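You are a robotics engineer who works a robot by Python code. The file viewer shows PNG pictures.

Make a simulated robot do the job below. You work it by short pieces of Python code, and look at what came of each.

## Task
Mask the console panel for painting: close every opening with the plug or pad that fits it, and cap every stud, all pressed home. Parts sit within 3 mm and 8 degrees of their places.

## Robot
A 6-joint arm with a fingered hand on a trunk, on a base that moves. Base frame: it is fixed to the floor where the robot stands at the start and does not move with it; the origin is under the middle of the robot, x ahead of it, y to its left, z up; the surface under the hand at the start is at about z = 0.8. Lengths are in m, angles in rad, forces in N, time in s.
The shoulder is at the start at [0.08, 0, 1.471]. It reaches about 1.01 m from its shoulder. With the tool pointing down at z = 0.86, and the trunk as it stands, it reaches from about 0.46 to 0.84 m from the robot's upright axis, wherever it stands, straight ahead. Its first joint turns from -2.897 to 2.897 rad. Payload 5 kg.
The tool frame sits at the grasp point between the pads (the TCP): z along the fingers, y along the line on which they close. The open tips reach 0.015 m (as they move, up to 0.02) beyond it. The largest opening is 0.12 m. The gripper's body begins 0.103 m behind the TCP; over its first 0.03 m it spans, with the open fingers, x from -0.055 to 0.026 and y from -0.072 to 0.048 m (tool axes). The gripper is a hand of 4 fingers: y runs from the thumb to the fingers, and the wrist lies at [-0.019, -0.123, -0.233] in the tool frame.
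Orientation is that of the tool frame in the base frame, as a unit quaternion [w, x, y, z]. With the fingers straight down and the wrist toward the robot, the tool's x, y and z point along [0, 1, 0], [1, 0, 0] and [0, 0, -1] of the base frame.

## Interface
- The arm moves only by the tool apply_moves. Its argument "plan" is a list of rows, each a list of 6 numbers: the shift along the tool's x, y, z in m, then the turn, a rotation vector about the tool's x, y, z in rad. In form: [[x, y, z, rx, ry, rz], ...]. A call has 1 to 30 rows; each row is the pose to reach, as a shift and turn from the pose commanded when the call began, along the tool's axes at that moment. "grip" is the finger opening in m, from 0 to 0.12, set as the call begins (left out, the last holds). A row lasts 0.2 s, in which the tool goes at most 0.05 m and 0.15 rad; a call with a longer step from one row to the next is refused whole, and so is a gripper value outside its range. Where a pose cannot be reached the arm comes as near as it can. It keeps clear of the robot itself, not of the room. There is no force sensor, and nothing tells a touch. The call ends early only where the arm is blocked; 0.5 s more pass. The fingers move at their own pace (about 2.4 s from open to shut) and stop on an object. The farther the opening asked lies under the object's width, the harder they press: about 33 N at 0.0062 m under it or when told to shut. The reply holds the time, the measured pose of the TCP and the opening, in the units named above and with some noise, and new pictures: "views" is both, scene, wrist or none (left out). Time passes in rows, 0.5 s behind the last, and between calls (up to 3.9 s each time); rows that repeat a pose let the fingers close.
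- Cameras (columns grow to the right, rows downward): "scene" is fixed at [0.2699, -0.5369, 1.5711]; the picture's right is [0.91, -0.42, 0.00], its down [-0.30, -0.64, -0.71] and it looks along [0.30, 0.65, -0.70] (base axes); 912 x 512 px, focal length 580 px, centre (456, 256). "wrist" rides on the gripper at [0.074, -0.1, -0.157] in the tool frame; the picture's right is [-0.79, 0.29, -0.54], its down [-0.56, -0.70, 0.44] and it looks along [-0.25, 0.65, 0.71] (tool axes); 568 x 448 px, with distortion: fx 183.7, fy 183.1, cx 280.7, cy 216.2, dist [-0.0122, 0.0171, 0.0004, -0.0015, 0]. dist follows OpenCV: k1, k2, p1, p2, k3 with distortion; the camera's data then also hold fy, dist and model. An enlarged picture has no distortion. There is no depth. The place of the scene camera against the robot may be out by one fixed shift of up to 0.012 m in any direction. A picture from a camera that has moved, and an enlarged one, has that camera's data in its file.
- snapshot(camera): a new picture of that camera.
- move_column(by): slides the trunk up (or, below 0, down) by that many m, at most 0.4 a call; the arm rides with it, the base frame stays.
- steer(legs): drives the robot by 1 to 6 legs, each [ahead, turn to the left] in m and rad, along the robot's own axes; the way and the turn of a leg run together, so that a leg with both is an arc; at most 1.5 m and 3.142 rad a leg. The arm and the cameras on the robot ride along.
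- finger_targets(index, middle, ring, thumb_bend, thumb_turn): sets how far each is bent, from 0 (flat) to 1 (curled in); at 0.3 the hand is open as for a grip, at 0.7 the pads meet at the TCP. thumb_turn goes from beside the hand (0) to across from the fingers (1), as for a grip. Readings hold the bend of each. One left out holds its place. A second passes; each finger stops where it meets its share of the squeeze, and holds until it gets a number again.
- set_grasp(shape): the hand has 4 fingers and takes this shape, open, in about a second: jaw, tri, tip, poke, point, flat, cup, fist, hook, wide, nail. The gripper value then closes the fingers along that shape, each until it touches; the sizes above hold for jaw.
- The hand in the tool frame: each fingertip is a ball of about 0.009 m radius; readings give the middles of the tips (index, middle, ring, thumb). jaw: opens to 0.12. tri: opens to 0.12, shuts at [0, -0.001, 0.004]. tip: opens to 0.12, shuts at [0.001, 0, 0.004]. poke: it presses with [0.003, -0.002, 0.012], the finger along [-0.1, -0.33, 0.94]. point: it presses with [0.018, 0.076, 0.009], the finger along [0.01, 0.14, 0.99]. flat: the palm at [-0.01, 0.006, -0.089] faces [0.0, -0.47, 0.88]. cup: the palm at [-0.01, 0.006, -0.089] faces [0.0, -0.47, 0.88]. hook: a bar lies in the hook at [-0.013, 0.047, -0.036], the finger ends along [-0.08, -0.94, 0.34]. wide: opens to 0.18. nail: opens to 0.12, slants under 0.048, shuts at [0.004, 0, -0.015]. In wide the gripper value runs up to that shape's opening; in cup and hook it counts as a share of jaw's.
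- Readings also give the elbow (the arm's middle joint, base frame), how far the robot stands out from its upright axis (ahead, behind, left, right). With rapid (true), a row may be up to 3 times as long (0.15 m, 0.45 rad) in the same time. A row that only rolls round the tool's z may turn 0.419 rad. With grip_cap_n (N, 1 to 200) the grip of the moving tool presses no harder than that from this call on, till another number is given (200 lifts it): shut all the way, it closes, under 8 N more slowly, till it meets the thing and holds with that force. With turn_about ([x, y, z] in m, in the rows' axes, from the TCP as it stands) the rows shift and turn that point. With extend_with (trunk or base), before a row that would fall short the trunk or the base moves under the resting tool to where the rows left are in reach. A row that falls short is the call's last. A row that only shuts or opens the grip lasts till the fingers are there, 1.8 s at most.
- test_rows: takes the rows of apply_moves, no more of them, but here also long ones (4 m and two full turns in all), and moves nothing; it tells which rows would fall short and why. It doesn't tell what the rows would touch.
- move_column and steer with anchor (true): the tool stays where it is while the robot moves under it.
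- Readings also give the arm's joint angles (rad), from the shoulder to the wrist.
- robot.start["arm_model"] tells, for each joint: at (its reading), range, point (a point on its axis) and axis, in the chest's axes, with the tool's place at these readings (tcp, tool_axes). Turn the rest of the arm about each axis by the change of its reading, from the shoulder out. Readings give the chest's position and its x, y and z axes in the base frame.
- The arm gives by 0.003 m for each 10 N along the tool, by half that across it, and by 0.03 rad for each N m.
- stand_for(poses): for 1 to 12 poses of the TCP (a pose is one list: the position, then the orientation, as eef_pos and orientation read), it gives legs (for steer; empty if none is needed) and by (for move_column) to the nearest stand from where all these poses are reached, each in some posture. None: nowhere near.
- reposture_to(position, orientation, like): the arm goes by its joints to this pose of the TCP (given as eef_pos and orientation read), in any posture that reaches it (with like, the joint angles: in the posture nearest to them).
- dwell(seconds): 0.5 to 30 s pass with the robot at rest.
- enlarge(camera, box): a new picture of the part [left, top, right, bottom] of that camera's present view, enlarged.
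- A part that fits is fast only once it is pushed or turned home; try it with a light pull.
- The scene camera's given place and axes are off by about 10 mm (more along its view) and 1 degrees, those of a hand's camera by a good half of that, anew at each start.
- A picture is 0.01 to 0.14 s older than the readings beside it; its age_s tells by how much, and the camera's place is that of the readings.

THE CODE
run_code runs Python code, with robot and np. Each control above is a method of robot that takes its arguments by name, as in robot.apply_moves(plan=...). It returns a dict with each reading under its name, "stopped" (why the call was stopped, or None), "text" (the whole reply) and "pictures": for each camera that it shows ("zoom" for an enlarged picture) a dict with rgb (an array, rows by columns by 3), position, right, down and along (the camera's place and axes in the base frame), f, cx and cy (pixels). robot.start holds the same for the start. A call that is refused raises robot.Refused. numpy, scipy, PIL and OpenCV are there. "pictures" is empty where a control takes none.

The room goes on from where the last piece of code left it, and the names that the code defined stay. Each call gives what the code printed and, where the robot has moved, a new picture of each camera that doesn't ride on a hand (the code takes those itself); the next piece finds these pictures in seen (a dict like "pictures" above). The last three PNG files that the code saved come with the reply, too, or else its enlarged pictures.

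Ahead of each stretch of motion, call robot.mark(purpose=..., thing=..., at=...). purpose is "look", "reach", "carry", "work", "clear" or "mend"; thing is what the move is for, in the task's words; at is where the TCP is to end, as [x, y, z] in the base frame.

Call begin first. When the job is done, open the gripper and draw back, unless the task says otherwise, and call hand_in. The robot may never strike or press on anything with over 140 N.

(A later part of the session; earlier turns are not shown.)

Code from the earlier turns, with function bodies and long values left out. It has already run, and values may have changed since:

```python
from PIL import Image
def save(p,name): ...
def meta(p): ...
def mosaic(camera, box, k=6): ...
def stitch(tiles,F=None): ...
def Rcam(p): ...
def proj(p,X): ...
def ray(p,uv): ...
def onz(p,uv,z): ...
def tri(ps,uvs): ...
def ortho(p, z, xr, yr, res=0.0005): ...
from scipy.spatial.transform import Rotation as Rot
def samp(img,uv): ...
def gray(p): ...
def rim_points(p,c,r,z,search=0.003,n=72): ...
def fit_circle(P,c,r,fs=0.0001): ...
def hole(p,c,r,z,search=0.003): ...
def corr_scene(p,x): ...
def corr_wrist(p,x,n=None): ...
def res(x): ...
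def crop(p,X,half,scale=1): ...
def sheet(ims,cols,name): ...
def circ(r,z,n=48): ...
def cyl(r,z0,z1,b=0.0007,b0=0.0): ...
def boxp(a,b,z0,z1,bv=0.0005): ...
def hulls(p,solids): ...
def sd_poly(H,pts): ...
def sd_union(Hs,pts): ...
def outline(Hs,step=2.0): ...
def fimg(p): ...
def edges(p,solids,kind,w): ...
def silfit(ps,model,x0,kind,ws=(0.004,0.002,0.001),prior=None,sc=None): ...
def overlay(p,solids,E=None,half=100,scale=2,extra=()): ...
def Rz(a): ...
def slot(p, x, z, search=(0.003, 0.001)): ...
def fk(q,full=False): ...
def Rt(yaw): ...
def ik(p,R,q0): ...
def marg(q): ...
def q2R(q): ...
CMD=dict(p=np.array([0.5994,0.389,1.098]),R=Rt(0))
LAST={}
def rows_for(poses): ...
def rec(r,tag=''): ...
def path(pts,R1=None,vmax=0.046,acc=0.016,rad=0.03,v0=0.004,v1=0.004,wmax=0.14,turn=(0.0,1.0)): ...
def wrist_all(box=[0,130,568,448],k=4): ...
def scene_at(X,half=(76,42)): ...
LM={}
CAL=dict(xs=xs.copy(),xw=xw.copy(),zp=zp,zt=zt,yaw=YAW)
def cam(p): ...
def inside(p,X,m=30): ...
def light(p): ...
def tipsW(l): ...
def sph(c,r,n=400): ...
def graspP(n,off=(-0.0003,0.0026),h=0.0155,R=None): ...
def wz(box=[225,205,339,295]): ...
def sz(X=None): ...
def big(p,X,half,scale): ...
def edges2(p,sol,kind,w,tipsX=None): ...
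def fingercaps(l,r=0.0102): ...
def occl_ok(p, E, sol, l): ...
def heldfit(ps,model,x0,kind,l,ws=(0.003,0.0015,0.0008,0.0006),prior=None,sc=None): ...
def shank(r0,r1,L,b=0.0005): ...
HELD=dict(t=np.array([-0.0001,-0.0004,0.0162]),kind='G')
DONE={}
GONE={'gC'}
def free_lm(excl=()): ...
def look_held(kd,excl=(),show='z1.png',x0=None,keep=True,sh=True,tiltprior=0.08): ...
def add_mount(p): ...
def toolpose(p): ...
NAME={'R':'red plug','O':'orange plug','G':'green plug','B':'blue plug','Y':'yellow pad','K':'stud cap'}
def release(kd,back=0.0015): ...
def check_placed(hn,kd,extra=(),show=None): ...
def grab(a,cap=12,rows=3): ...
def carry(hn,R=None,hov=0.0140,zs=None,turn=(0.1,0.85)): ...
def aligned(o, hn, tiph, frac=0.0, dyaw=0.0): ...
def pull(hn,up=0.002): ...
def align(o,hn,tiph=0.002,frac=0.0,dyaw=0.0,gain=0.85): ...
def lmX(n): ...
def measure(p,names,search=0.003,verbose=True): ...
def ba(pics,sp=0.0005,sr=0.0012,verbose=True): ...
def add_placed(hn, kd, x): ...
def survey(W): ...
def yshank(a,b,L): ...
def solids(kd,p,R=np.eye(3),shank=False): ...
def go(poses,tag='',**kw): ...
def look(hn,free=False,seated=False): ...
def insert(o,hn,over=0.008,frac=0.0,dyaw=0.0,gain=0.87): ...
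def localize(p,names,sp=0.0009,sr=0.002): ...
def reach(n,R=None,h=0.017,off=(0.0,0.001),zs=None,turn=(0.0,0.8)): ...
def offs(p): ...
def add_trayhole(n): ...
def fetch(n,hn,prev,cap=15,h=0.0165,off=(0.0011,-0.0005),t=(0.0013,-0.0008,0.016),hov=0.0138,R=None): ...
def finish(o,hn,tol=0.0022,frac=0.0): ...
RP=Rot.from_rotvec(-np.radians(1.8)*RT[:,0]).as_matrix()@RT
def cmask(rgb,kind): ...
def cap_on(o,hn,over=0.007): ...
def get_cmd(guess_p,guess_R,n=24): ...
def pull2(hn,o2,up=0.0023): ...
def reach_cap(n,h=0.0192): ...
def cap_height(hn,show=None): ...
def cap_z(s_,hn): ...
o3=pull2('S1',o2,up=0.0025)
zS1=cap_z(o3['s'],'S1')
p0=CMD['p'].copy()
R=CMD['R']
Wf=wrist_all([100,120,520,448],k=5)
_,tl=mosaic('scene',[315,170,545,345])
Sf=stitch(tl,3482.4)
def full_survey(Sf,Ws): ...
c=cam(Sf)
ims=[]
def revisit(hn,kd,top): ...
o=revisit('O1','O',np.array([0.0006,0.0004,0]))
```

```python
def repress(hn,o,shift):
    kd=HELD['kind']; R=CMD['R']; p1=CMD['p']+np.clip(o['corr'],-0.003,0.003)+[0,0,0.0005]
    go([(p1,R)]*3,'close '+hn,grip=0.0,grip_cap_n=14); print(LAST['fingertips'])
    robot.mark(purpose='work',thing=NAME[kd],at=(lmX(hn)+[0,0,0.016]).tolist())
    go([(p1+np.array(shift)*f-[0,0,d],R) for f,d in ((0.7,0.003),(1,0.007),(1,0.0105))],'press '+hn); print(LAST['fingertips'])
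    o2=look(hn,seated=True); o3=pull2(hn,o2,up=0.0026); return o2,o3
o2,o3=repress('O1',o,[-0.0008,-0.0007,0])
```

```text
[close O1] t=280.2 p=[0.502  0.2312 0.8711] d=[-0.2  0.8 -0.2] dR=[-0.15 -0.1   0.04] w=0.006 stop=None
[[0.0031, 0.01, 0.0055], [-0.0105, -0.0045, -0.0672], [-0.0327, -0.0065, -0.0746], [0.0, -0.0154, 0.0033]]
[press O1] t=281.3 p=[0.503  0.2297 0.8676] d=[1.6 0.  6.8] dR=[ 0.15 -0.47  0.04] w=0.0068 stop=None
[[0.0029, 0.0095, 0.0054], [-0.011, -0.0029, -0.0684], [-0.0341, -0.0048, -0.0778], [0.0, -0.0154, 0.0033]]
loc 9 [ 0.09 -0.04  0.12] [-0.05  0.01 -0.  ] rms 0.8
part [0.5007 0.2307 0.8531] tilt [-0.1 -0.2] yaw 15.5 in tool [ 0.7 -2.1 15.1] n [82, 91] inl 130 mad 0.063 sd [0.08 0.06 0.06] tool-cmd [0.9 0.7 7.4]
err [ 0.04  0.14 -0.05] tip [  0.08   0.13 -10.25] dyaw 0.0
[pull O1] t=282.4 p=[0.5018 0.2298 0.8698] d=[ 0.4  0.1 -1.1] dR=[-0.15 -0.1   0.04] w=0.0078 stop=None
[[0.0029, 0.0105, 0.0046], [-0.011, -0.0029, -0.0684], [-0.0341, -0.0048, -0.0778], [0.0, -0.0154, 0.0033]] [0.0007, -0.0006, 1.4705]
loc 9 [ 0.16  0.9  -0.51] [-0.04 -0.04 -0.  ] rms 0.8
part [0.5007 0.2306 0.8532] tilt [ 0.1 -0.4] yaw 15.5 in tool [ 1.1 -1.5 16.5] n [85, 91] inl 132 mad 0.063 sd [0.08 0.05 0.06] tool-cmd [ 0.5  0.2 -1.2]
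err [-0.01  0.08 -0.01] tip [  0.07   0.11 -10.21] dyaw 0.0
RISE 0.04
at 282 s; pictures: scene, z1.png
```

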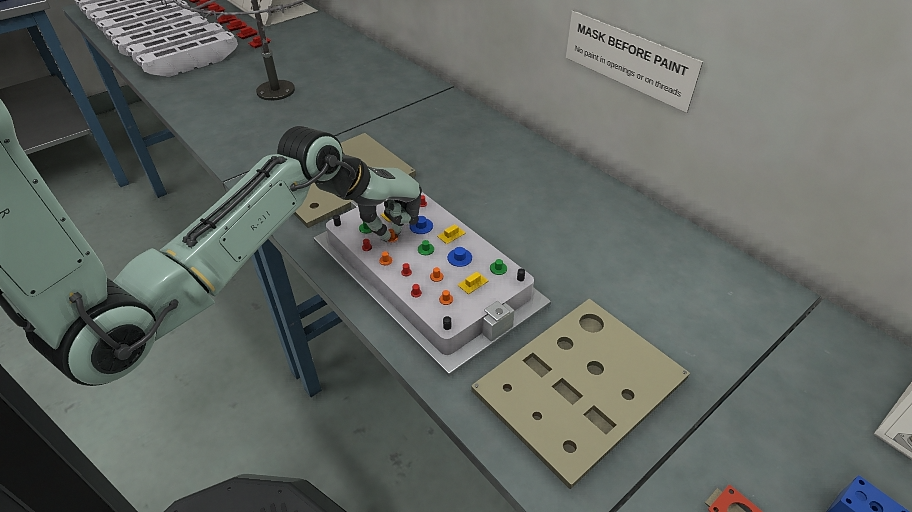

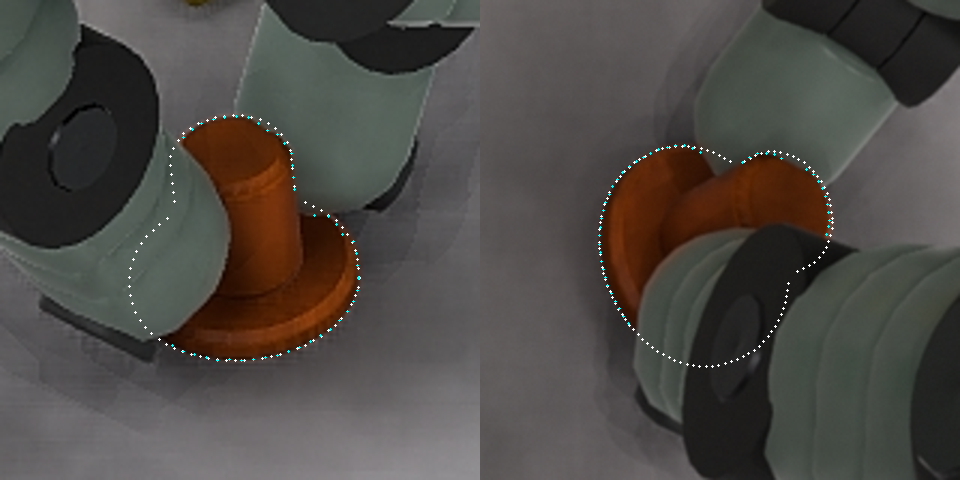

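```python
def release2(kd,top=0.022):
    p0=CMD['p'].copy(); R=CMD['R']; robot.mark(purpose='clear',thing=NAME[kd],at=(p0+[0,0,top]).tolist())
    go([(p0+[0,0,d],R) for d in (-0.0015,-0.0015,-0.0005,0.004,0.013,top)],'clear',grip=0.023)
release2('O'); o=revisit('R4','R',np.zeros(3))
x=check_placed('O1','O',[o['W']])
```

```text
[clear] t=284.0 p=[0.5008 0.2296 0.8926] d=[-0.6 -0.1 -0.3] dR=[-0.15 -0.1   0.04] w=0.0252 stop=None
[revisit R4] t=285.8 p=[0.5885 0.2944 0.8715] d=[0.3 0.  0.5] dR=[-0.24 -0.03  0.04] w=0.0252 stop=None
loc 5 [-0.29  0.94  0.54] [-0.13 -0.01 -0.01] rms 0.48
part [0.5879 0.2953 0.8538] tilt [-2.3  0.1] yaw 15.5 in tool [ 0.5 -0.6 17.8] n [96, 115] inl 167 mad 0.083 sd [0.1  0.06 0.07] tool-cmd [-0.1  0.5  0.6]
err [0.32 0.21 0.67]
[ 0.0002 -0.0008 -0.0006]
placed O1 [-0.   -0.05  0.03] tilt [-0.6 -0.3  0. ] [125, 224] 0.036 [0.02 0.04 0.04]
at 286 s; pictures: scene, z1.png
```

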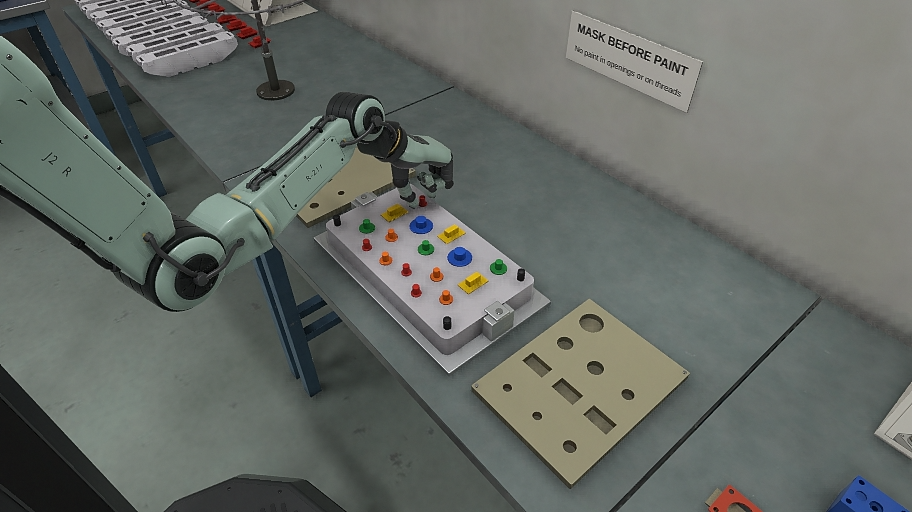

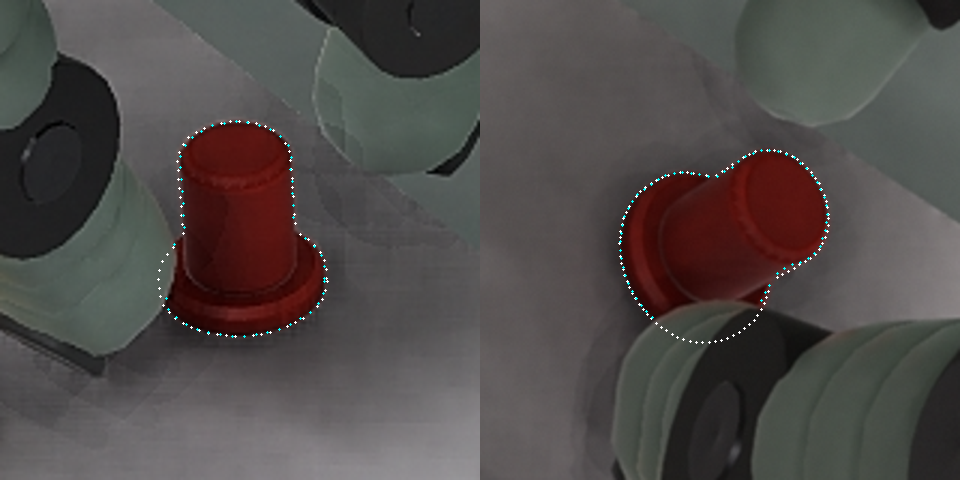

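```python
o2,o3=repress('R4',o,[0,0,0])
```

```text
[close R4] t=287.9 p=[0.5885 0.2943 0.8705] d=[ 0.1  0.8 -0.4] dR=[-0.13 -0.26  0.04] w=0.0056 stop=None
[[0.0034, 0.0103, 0.0048], [-0.012, -0.0035, -0.0668], [-0.0331, -0.0068, -0.0748], [0.0, -0.014, 0.0038]]
[press R4] t=288.8 p=[0.5889 0.2931 0.8692] d=[ 0.5 -0.4  8.8] dR=[ 0.05 -0.4   0.2 ] w=0.0047 stop=None
[[0.0028, 0.0104, 0.0048], [-0.0117, -0.0034, -0.069], [-0.0334, -0.0046, -0.0776], [-0.0002, -0.0157, 0.0033]]
loc 6 [-0.31  1.61 -0.01] [-0.01 -0.   -0.05] rms 0.19
part [0.5877 0.2952 0.8531] tilt [-1.  -0.4] yaw 15.5 in tool [ 2.1 -1.9 15.6] n [64, 90] inl 128 mad 0.078 sd [0.08 0.07 0.07] tool-cmd [ 1.1 -0.   8.4]
err [ 0.08  0.09 -0.06] tip [  0.14  -0.08 -10.26] dyaw 0.0
[pull R4] t=289.8 p=[0.5898 0.2929 0.8694] d=[ 1.4 -0.6 -2. ] dR=[-0.06 -0.17  0.2 ] w=0.0046 stop=None
[[0.0028, 0.0104, 0.0048], [-0.0117, -0.0034, -0.069], [-0.0334, -0.0046, -0.0776], [-0.0002, -0.0157, 0.0033]] [0.0003, 0.0001, 1.4708]
loc 7 [-0.42  0.75  0.36] [-0.01 -0.04 -0.08] rms 0.17
part [0.5876 0.2952 0.8532] tilt [-1.4 -1.5] yaw 15.6 in tool [ 2.1 -1.4 17.2] n [66, 87] inl 124 mad 0.083 sd [0.09 0.06 0.07] tool-cmd [ 0.6 -0.1 -1. ]
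err [0.01 0.08 0.04] tip [  0.28  -0.16 -10.15] dyaw 0.0
RISE 0.1
at 290 s; pictures: scene, z1.png
```

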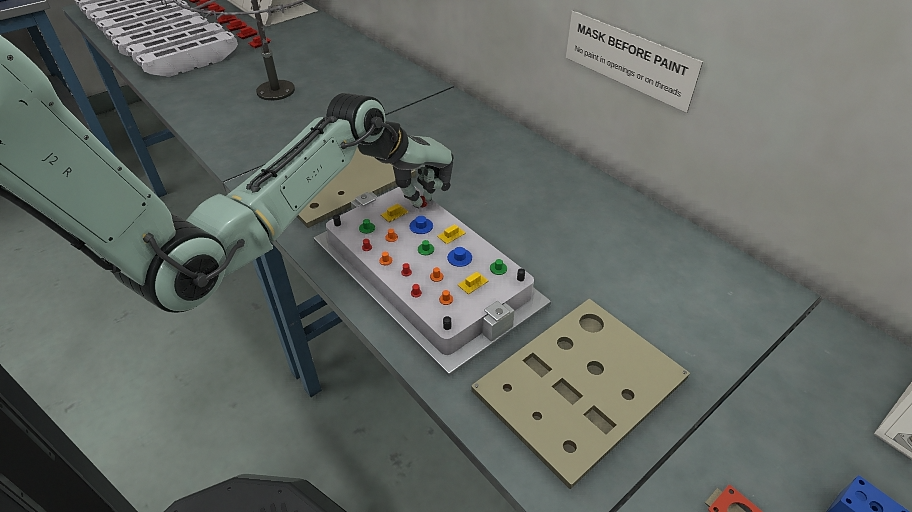

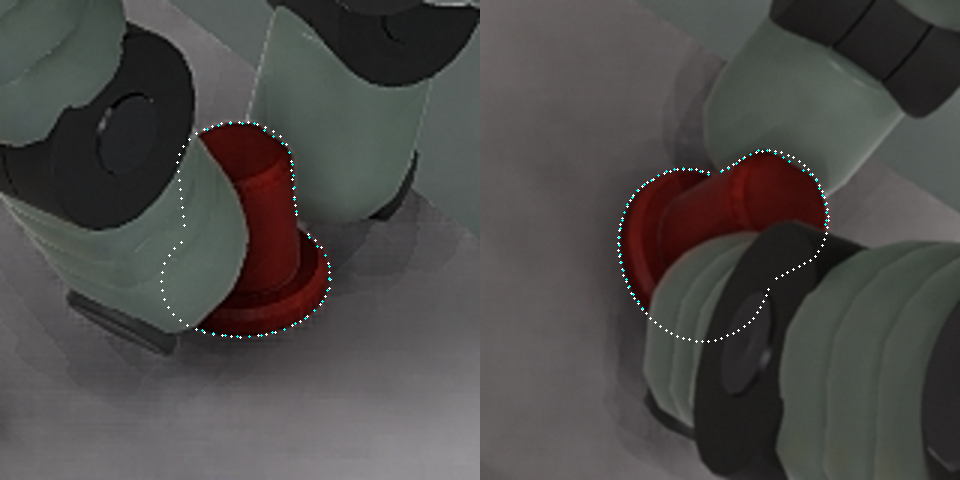

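```python
release2('R',top=0.026)
end=np.array([0.57,0.36,1.07]); robot.mark(purpose='clear',thing='console panel',at=end.tolist())
go(path([CMD['p']+[0,0,0.07],end],Rt(0.05),rad=0.05,v0=0.012),'back',grip=0.1)
GONE.add('pO1')
Wf=wrist_all([100,200,480,448],k=5); Wf['cam']='w'; localize(Wf,free_lm()); fimg(Wf)
_,tl=mosaic('scene',[315,170,545,345]); Sf=stitch(tl,3482.4); Sf['cam']='s'; fimg(Sf)
full_survey(Sf,[Wf]); save(Sf,'sf.png'); Image.fromarray(Wf['rgb']).resize((1140,int(1140*Wf['rgb'].shape[0]/Wf['rgb'].shape[1])),Image.LANCZOS).save('w1.png')
```

```text
[clear] t=291.4 p=[0.5893 0.2921 0.8977] d=[ 0.9 -1.4  0.3] dR=[-0.06 -0.17  0.04] w=0.0242 stop=None
[back] t=293.3 p=[0.5694 0.359  1.0694] d=[-0.6 -1.  -0.6] dR=[-0.24 -0.25 -0.27] w=0.1031 stop=None
loc 16 [-0.42 -0.18  0.05] [-0.12  0.01  0.04] rms 0.85
B1 [0.07 0.16 0.23] tilt [ 0.2 -0. ] [1.0, 0.25] 0.036
B2 [0.04 0.17 0.24] tilt [ 0.1 -0. ] [1.0, 0.72] 0.042
G1 [0.29 0.23 0.5 ] tilt [-0.5  1.7] [1.0, 1.0] 0.051
G2 [0.06 0.14 0.1 ] tilt [ 0.1 -0.1] [1.0, 1.0] 0.031
G3 [ 0.14 -0.09  0.48] tilt [1.5 0.7] [0.99, 0.51] 0.041
O1 [ 0.03  0.11 -0.02] tilt [-0.2 -0.3] [1.01, 1.0] 0.046
O2 [0.05 0.17 0.47] tilt [-1.5  0.1] [0.98, 1.0] 0.069
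O3 [0.18 0.21 0.28] tilt [-0.6  1.2] [1.0, 1.0] 0.057
O4 [-0.05  0.17  0.24] tilt [-0.3 -0.7] [1.0, 1.0] 0.048
R1 [ 0.06 -0.08  0.18] tilt [0.8 0.3] [1.0, 1.0] 0.053
R2 [0.16 0.29 0.32] tilt [-0.5  0.9] [1.0, 0.99] 0.049
R3 [0.16 0.02 0.28] tilt [2.7 0.6] [1.0, 1.0] 0.047
R4 [0.06 0.16 0.02] tilt [-1.6 -1. ] [0.99, 1.0] 0.075
S1 [0.05 0.23 0.43] tilt [-0.1  0.1] [0.91, 0.94] 0.037
S2 [0.08 0.09 0.38] tilt [-0.1 -0.4] [0.98, 1.0] 0.053
S3 [-0.03  0.31  0.61] tilt [ 0.3 -0.1] [1.0, 0.98] 0.042
S4 [0.05 0.27 0.65] tilt [ 0.8 -0.6] [1.0, 0.91] 0.036
at 293 s; pictures: scene, sf.png, w1.png
```

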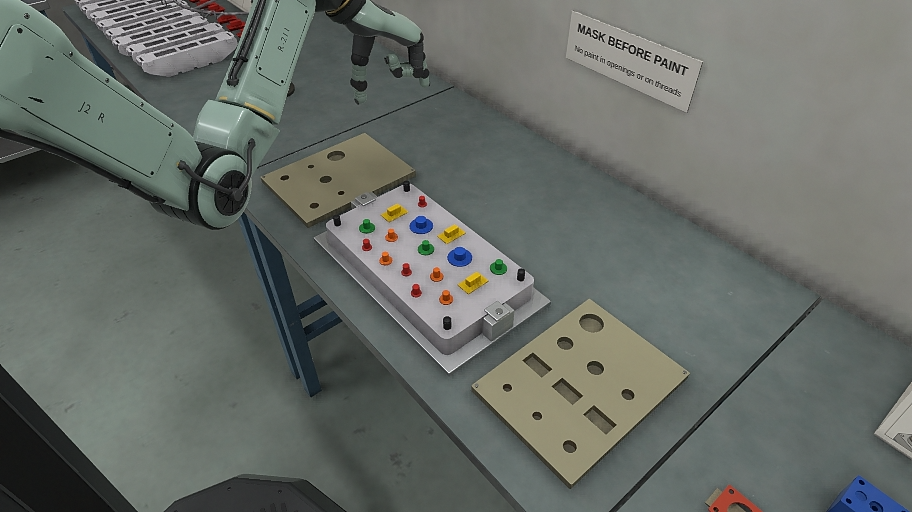

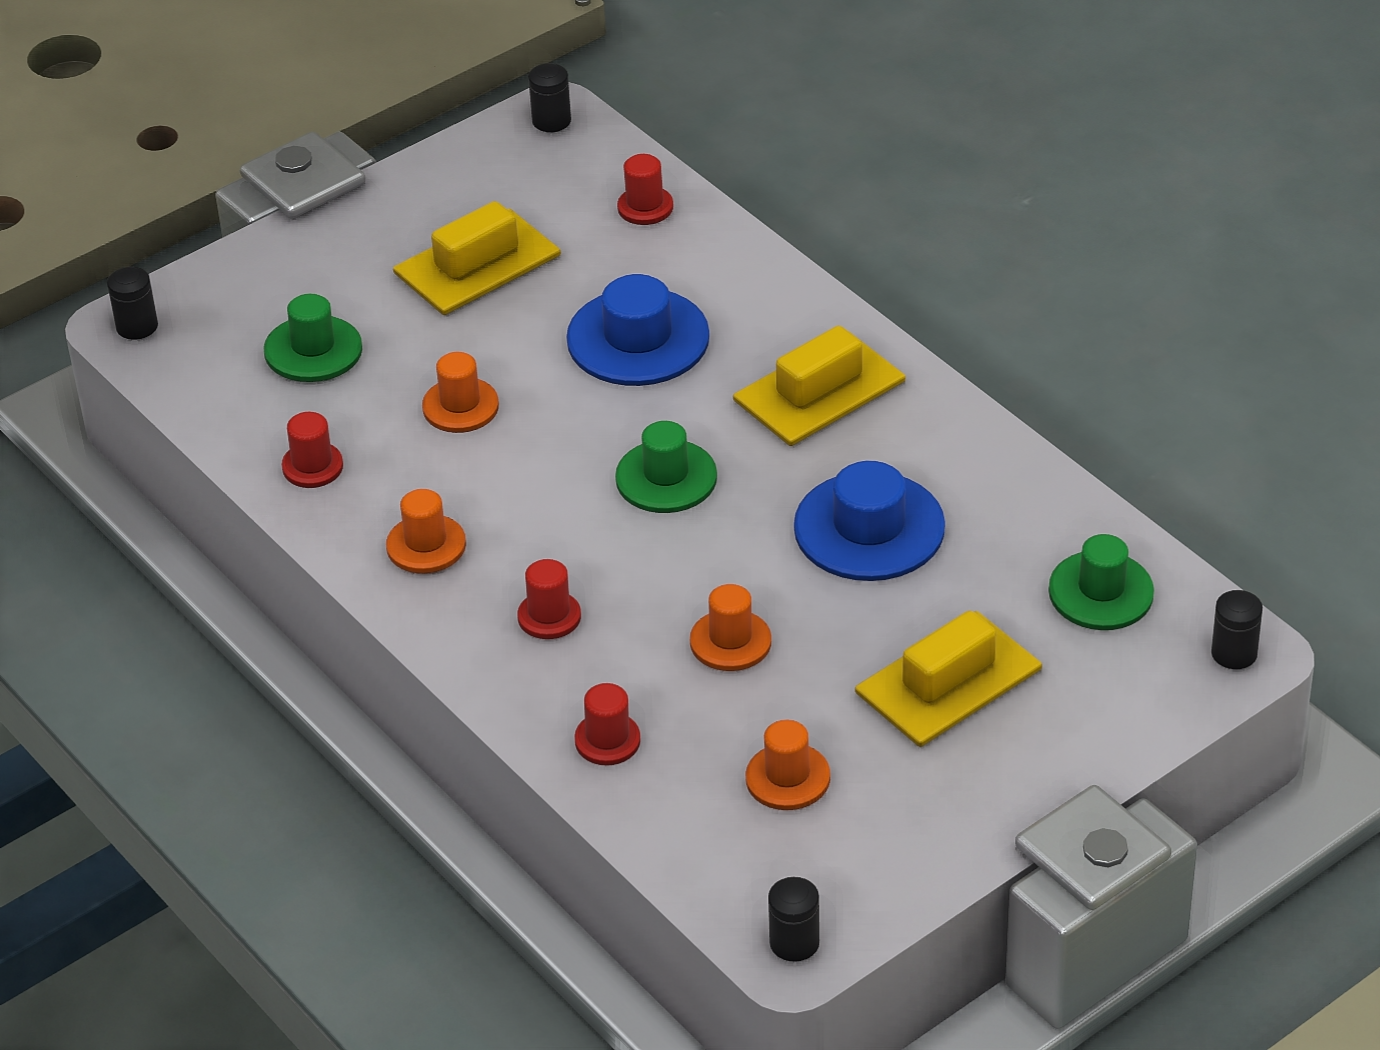

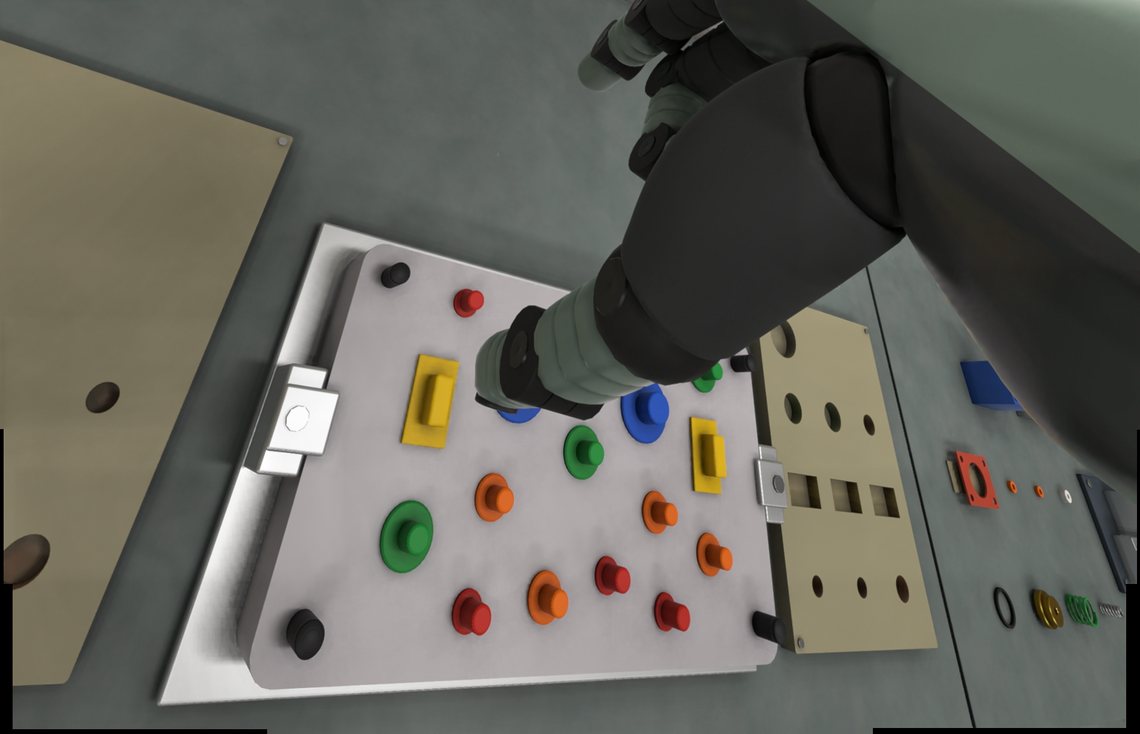

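Request:
hand_in()

```text
Handed in.
```

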